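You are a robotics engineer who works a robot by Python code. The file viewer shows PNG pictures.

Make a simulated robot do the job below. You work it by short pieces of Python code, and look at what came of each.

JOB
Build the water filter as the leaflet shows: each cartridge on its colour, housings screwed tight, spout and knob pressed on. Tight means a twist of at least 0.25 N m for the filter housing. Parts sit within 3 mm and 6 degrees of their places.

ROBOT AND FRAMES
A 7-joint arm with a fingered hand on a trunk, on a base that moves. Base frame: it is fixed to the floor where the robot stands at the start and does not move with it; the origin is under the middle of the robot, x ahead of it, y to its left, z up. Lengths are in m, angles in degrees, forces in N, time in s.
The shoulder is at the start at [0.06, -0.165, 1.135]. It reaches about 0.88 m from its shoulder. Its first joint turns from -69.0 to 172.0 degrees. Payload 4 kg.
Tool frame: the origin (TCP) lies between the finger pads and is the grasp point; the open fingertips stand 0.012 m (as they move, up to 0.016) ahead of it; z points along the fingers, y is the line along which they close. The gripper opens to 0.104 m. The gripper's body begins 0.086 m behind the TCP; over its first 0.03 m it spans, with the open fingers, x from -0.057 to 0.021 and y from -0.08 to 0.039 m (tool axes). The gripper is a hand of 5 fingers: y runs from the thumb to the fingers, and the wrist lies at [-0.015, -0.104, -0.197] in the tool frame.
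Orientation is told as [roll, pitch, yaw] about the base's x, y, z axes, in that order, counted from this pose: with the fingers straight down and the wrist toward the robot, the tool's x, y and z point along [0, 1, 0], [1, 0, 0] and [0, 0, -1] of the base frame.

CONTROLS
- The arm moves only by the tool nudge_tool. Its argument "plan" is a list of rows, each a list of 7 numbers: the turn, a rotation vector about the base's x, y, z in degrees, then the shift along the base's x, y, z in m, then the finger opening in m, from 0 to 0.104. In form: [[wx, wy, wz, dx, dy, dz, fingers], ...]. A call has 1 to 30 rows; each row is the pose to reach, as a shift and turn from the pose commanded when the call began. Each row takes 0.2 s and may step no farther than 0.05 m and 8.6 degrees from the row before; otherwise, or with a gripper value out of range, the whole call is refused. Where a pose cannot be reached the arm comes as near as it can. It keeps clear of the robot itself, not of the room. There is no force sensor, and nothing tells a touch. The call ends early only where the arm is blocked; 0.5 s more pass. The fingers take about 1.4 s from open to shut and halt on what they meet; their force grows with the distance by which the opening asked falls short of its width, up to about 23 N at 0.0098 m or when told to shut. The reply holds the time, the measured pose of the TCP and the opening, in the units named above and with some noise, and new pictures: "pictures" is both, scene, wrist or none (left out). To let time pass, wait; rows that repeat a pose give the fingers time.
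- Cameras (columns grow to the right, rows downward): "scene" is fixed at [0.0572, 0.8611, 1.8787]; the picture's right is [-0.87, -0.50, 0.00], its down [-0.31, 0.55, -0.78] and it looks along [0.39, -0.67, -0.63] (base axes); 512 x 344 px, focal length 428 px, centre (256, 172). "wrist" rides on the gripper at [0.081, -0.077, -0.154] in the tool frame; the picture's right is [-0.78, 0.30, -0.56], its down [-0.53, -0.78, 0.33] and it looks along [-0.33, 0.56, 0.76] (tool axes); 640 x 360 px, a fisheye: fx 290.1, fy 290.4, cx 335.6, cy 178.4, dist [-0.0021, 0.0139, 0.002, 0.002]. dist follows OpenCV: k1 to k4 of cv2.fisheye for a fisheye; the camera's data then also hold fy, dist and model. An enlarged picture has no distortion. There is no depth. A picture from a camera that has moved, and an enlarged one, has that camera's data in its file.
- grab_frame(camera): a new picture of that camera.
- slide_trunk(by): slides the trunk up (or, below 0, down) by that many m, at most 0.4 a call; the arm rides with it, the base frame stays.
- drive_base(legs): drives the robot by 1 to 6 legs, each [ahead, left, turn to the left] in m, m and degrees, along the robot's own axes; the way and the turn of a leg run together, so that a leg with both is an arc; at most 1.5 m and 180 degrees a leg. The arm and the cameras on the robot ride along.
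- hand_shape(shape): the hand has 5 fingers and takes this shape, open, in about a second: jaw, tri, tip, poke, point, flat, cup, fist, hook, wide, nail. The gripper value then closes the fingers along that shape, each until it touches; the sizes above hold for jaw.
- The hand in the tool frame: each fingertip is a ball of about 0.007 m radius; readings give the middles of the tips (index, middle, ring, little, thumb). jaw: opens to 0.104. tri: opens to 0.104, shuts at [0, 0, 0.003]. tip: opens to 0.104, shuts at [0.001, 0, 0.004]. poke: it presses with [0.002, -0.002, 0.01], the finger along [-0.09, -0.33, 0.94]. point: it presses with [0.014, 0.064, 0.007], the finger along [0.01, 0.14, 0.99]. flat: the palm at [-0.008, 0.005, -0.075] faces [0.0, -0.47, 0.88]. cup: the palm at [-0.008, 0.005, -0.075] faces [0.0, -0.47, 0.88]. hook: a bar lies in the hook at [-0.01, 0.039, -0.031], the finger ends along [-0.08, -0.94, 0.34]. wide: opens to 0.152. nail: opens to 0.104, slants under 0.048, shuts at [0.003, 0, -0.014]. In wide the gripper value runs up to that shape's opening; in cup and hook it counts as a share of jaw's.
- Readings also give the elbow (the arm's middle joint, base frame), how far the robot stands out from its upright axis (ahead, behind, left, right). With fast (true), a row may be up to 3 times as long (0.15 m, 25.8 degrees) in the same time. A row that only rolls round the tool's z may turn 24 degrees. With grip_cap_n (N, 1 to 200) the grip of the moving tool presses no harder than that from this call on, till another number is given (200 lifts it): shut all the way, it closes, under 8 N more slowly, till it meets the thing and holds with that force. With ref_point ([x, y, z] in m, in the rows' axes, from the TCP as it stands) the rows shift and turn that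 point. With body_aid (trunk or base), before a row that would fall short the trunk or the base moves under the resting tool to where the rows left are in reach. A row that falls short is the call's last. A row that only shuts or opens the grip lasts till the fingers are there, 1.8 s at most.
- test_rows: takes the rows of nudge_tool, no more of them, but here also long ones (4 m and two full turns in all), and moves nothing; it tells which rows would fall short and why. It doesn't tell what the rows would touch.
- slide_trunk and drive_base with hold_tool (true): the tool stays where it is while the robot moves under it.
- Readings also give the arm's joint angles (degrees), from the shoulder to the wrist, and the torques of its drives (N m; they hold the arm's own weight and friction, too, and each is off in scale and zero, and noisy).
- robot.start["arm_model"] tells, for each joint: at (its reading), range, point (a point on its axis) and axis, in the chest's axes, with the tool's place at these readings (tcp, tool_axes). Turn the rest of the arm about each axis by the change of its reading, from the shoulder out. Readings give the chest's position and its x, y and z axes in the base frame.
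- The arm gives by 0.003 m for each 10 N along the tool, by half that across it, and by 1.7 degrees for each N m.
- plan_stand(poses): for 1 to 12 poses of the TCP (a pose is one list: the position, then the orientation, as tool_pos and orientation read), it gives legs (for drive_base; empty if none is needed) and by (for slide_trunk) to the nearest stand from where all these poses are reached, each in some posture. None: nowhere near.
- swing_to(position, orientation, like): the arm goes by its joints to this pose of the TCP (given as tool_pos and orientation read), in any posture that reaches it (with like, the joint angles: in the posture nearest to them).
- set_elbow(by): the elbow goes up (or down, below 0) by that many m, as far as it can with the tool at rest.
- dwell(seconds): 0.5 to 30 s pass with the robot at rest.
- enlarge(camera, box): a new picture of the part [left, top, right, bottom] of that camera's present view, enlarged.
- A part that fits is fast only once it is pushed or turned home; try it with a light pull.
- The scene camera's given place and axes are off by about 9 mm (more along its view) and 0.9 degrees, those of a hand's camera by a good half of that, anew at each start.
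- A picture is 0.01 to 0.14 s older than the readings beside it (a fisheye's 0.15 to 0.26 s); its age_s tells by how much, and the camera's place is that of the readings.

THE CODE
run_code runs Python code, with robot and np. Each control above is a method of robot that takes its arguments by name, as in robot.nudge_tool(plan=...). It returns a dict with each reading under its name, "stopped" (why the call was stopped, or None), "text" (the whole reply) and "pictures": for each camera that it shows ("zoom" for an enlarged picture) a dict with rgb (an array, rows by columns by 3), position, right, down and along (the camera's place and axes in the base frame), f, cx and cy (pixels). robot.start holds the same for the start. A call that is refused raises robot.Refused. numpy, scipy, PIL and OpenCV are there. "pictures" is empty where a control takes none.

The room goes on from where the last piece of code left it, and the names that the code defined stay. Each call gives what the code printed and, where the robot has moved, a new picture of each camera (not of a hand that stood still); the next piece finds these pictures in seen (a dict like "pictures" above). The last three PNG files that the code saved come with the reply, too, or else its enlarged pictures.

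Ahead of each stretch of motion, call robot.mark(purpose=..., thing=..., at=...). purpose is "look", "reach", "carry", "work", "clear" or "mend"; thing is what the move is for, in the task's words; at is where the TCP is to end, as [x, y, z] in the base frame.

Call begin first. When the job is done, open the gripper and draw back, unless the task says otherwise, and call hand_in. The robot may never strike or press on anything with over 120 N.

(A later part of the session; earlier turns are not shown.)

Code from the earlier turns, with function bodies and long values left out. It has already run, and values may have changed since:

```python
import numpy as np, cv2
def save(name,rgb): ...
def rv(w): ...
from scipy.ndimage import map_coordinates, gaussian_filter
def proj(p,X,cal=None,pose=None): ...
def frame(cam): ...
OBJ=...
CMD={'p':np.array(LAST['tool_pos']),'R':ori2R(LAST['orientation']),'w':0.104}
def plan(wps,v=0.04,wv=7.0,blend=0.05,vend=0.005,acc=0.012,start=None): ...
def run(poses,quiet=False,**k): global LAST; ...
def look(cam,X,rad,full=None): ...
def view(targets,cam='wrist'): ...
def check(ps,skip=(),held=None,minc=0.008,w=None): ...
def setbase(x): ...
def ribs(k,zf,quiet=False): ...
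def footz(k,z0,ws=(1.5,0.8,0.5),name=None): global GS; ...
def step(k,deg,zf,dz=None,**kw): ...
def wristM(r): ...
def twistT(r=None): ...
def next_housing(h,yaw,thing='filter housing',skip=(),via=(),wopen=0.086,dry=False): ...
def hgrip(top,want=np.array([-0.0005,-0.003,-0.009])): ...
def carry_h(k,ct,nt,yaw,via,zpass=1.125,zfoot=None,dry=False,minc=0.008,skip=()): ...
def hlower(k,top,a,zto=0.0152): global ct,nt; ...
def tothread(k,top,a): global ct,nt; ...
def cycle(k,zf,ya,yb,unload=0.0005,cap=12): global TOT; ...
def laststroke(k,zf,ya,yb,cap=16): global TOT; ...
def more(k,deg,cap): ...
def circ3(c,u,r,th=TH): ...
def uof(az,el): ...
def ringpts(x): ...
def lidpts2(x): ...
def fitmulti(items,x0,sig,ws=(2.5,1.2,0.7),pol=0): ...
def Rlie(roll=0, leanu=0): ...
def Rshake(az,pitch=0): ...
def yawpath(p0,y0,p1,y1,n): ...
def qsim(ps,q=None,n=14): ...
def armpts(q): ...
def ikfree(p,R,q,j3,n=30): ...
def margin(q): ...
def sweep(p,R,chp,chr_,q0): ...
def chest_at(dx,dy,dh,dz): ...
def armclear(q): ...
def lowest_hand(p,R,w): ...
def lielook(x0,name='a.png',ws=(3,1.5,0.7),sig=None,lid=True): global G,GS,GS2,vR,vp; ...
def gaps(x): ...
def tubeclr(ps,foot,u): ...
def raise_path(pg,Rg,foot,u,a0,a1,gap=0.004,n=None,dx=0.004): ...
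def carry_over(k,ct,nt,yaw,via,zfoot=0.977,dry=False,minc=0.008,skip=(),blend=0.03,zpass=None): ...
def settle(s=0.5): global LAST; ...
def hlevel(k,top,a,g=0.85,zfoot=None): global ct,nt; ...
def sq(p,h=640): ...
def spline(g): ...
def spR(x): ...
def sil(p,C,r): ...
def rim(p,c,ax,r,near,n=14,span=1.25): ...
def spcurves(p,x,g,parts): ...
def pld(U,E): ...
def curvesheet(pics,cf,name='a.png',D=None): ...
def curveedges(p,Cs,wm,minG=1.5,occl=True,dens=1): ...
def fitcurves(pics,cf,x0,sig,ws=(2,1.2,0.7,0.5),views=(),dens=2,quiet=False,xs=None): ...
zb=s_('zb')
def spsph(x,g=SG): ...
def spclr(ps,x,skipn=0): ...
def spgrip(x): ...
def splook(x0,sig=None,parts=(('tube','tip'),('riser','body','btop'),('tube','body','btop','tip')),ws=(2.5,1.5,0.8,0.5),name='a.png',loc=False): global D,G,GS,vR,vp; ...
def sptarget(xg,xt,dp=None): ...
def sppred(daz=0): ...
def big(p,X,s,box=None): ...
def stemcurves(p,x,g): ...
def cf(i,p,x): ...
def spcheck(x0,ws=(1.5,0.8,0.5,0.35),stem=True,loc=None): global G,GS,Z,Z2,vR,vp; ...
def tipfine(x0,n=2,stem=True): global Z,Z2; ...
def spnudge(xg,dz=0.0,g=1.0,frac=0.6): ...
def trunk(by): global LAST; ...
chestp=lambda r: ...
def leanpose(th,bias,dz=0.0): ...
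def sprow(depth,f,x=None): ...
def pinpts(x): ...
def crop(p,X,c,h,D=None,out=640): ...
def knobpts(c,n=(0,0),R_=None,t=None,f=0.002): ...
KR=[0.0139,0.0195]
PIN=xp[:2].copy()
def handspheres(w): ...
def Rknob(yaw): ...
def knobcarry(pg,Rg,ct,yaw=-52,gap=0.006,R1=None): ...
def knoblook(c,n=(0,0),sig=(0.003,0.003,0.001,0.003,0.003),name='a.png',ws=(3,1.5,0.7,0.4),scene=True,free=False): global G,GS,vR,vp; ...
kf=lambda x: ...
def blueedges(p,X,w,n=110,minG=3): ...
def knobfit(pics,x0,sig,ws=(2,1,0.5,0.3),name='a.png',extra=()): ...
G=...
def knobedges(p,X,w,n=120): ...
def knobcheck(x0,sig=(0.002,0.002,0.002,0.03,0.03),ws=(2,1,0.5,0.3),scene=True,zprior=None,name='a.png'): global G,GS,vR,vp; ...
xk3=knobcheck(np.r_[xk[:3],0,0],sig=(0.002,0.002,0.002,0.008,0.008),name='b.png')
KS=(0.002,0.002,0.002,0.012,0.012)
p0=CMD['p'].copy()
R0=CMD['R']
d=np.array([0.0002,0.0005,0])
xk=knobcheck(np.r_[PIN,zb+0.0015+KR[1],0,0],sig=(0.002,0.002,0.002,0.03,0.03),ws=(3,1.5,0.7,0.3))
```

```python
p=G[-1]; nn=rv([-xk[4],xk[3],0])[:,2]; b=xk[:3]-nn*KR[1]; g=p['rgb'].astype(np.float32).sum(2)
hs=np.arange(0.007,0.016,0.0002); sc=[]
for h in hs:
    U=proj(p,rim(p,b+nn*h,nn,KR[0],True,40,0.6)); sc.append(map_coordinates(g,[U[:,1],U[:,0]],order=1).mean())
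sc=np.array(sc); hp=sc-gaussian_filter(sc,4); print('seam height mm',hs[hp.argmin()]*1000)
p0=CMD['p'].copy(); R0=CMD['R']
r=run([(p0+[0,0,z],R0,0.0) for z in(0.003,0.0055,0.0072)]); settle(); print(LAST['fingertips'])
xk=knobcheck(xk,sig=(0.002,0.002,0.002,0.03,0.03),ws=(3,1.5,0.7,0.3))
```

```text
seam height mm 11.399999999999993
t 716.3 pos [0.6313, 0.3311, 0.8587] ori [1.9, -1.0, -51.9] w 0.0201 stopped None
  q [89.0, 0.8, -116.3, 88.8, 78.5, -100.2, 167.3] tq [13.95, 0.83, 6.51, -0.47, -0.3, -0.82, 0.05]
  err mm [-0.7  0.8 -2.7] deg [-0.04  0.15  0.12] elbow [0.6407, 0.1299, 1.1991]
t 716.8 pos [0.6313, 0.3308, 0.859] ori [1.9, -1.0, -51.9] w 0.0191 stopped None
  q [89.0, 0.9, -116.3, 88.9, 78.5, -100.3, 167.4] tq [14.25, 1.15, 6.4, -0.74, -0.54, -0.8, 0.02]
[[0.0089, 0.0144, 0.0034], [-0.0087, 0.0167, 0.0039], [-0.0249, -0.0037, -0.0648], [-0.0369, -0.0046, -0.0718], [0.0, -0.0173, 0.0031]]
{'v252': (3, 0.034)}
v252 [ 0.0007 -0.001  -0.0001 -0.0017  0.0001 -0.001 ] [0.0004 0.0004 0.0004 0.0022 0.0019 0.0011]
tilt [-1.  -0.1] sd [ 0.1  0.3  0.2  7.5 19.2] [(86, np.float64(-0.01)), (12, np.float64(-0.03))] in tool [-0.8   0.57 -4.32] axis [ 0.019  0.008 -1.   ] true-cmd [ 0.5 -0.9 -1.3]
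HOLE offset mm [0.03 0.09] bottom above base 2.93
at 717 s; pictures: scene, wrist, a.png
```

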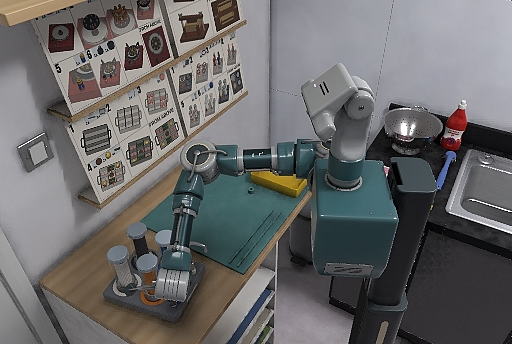

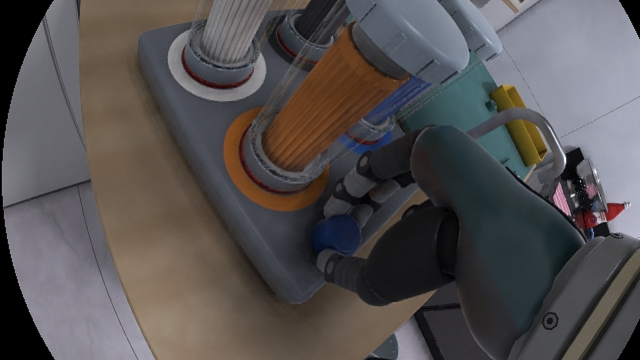

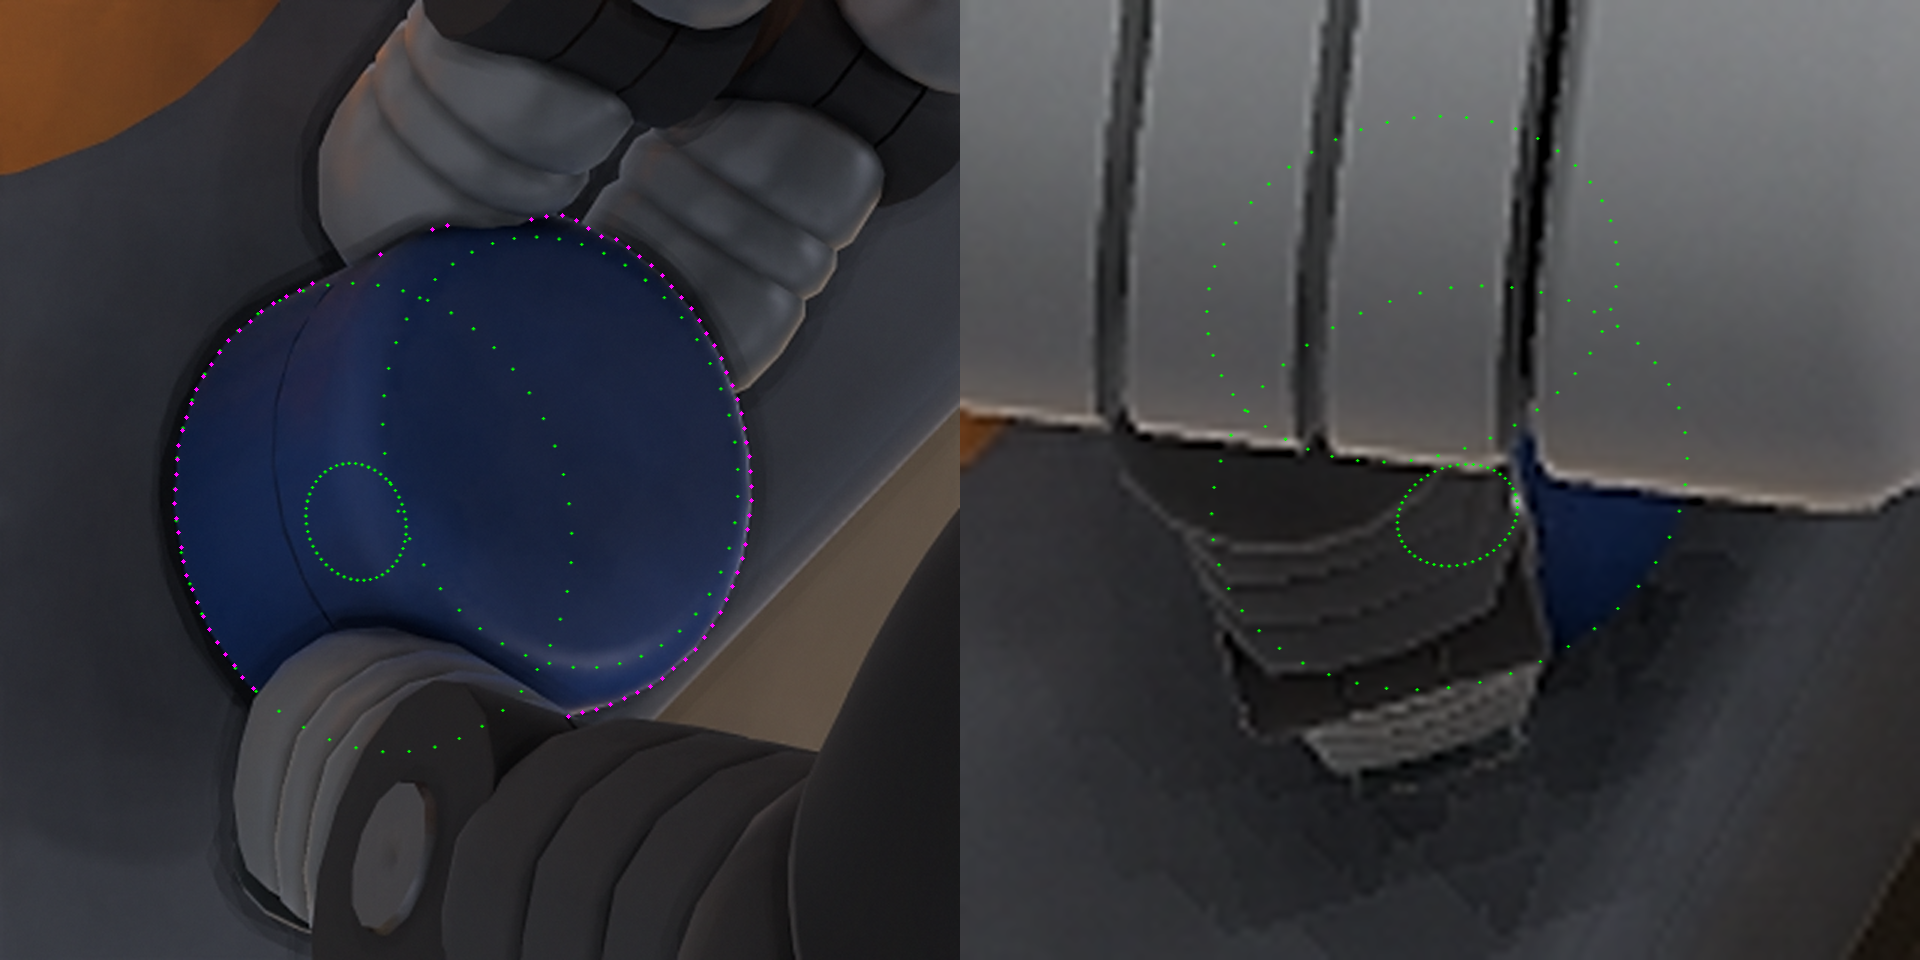

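```python
OBJ['knob']=[*PIN,0.014,zb+0.0224]; OBJ.pop('pin')
p0=CMD['p']-[0,0,0.0012]; R0=CMD['R']
wps=[(p0+[-0.001,0,0.022],R0),(np.r_[PIN+[-0.017,0.002],0.93],Rknob(-47)),(np.r_[0.612,0.315,1.025],Rknob(-22)),(np.r_[0.675,0.22,1.05],Rknob(2)),(np.r_[0.72,0.08,1.06],Rknob(22))]
ps=plan(wps,blend=[0.008,0.03,0.035,0.05],v=0.044,wv=7.5,acc=0.01,vend=0.005,start=(p0,R0))
ps=[(p,R,0.042 if p[2]<1.01 else 0.07) for p,R in ps]; Q=qsim(ps); print(Q.min(0).round(),Q.max(0).round()); check(ps,minc=0.002)
robot.mark(purpose='clear',thing='knob',at=list(map(float,ps[-1][0])))
run([(p0,R0,0.042)],quiet=True,grip_cap_n=12); print(LAST['fingertips'])
r=run(ps); settle()
full=frame('scene'); A=look('scene',[0.72,0.29,0.91],0.13,full); save('a.png',sq(A,1100))
B=view([(np.array([0.72,0.29,0.9]),0.16)]); save('b.png',sq(B[0],1000))
```

```text
[  89.    2. -115.   90.   62. -103.   62.    0.] [ 117.   80. -101.  135.   82.  -71.  167.    0.]
17 rows; clear [('knob', (0.006, 0, 10)), ('Ho', (0.0078, 0, 3)), ('Hb', (0.0453, 0, 3))] wrist dist 0.288..0.493 every row is in reach
[[0.0089, 0.0161, 0.0039], [-0.0092, 0.0195, 0.0041], [-0.0249, -0.0037, -0.0648], [-0.0369, -0.0046, -0.0718], [0.0008, -0.0215, 0.0026]]
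t 721.4 pos [0.7206, 0.08, 1.0602] ori [2.2, -1.3, 21.9] w 0.0711 stopped None
  q [120.4, 78.2, -113.1, 134.0, 66.2, -69.7, 64.1] tq [6.27, -8.15, 6.73, -1.69, -0.74, 0.36, -0.03]
  err mm [0.6 0.  0.2] deg [ 0.3 -0.2 -0.1] elbow [0.5463, -0.2891, 1.2495]
t 721.9 pos [0.7205, 0.0798, 1.0601] ori [2.2, -1.3, 21.8] w 0.0711 stopped None
  q [120.4, 78.2, -113.1, 134.0, 66.1, -69.7, 64.2] tq [6.55, -8.36, 6.82, -1.41, -0.77, 0.36, -0.02]
at 722 s; pictures: scene, wrist, a.png, b.png
```

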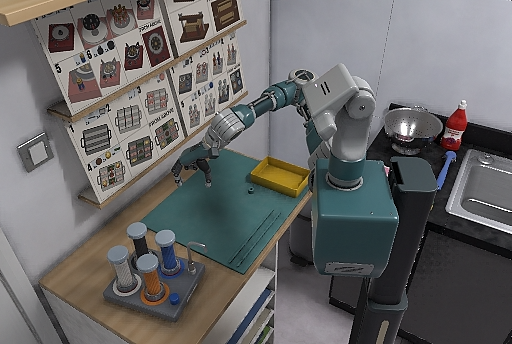

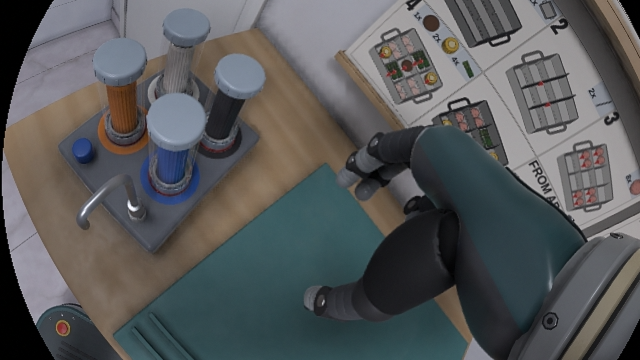

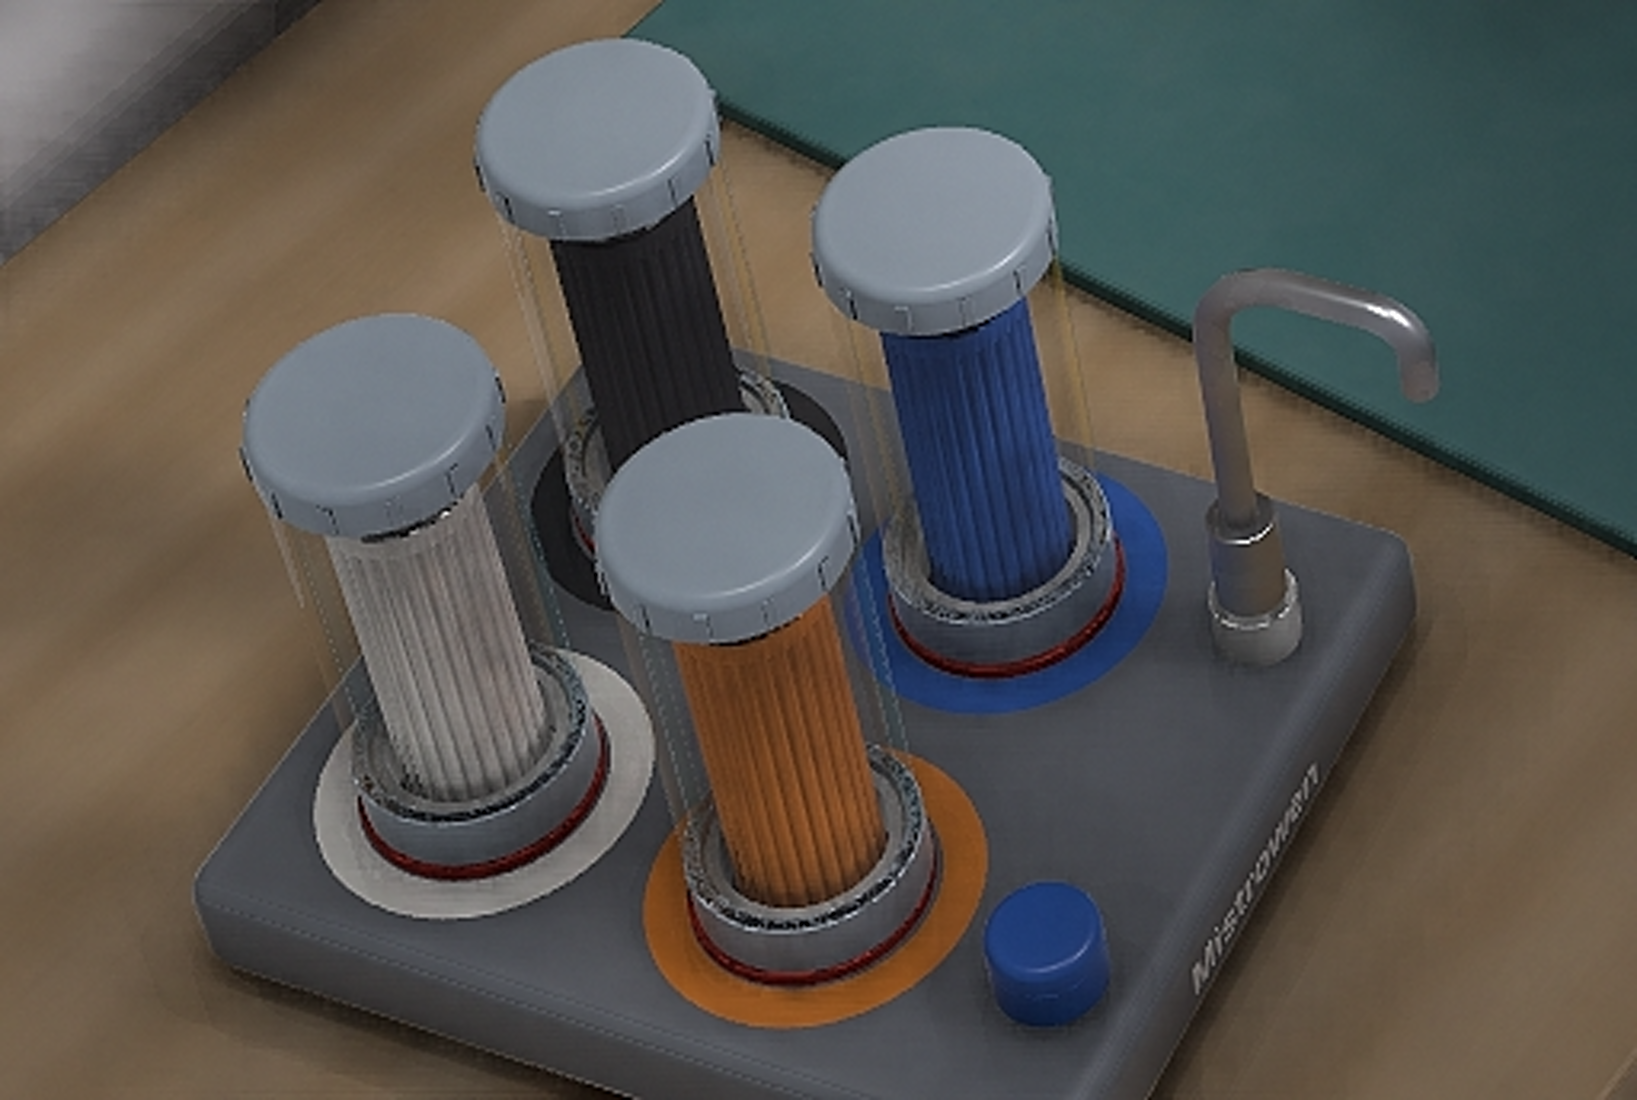

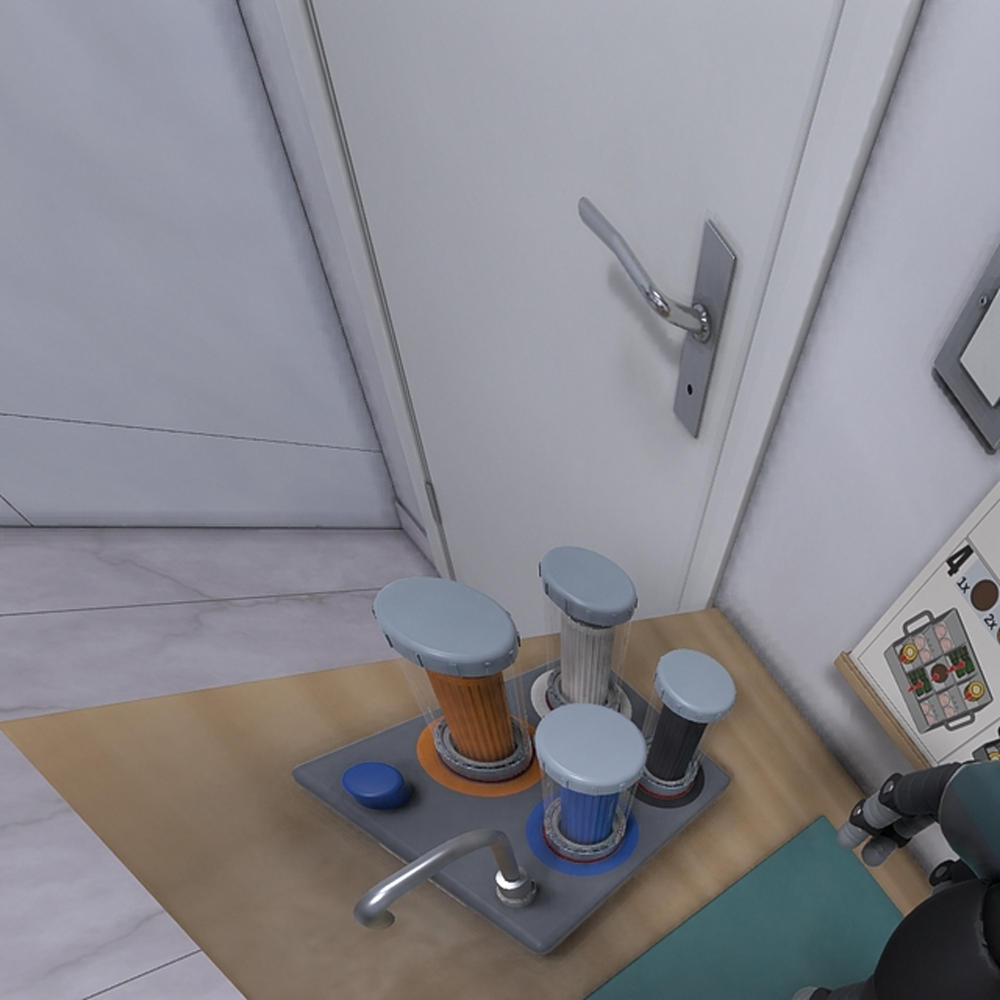

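```python
from PIL import Image
r = robot.grab_frame(camera="scene")
Image.fromarray(r["pictures"]["scene"]["rgb"]).resize((1024,688), Image.LANCZOS).save("final_scene.png")
print(r["text"][:1500])
r2 = robot.grab_frame(camera="wrist")
Image.fromarray(r2["pictures"]["wrist"]["rgb"]).resize((1280,720), Image.LANCZOS).save("final_wrist.png")
```

```text
taken
at 722 s; pictures: final_scene.png, final_wrist.png
```

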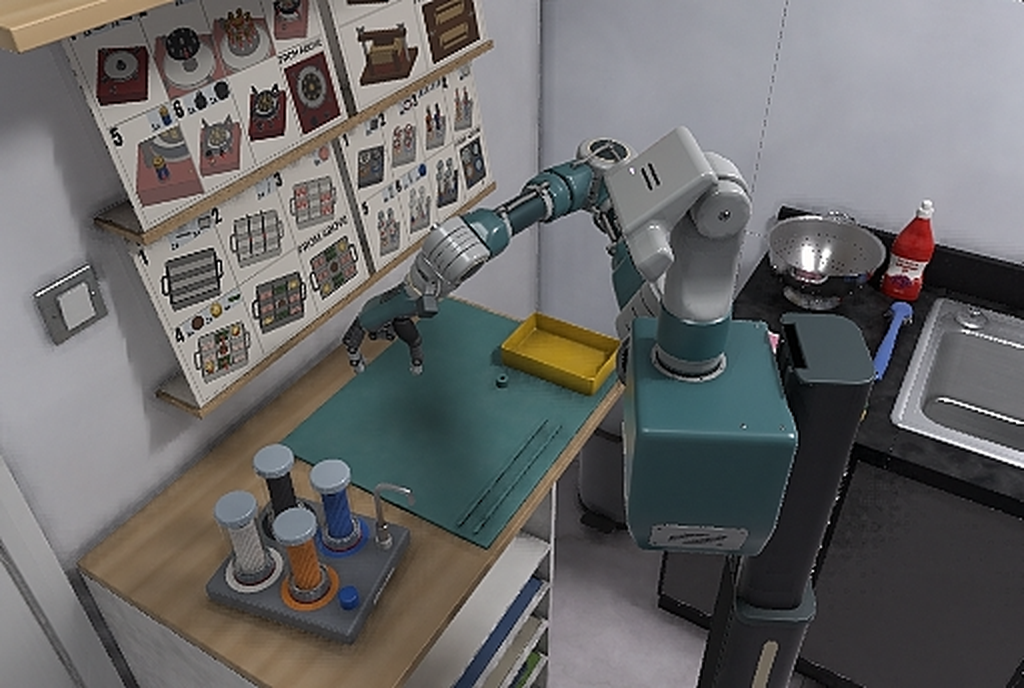

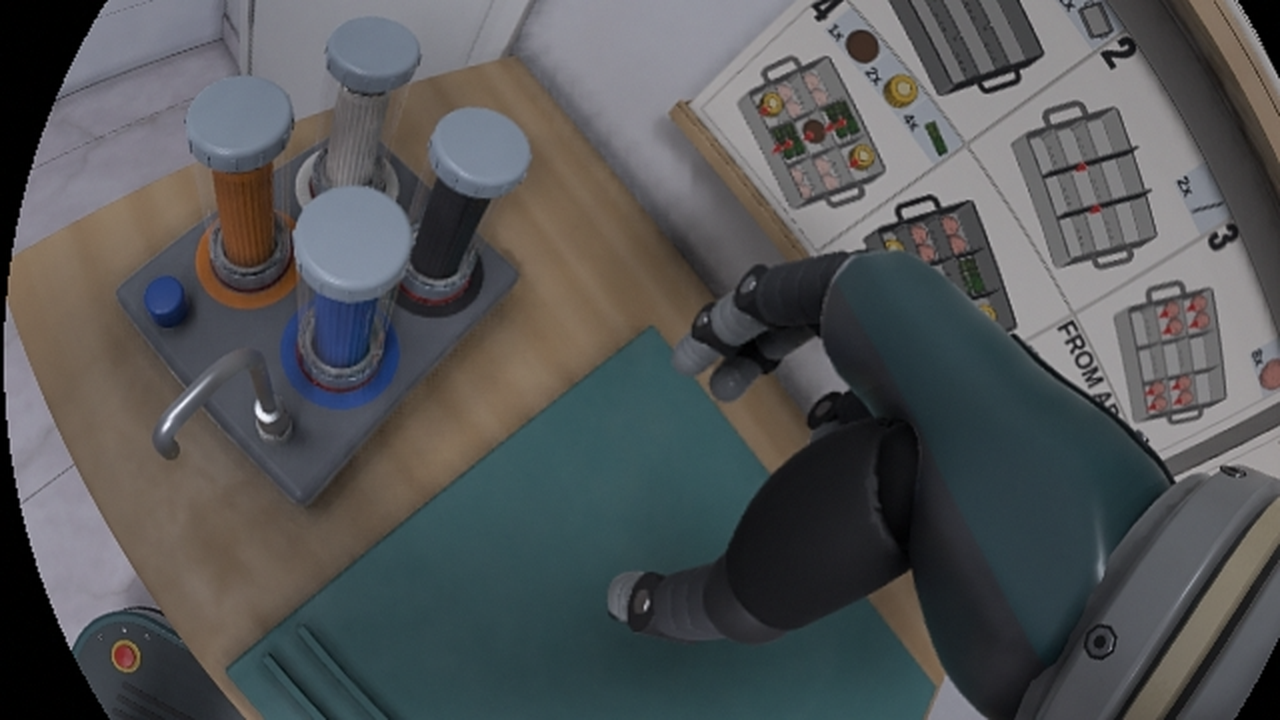

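Request:
hand_in()

```text
Handed in.
```

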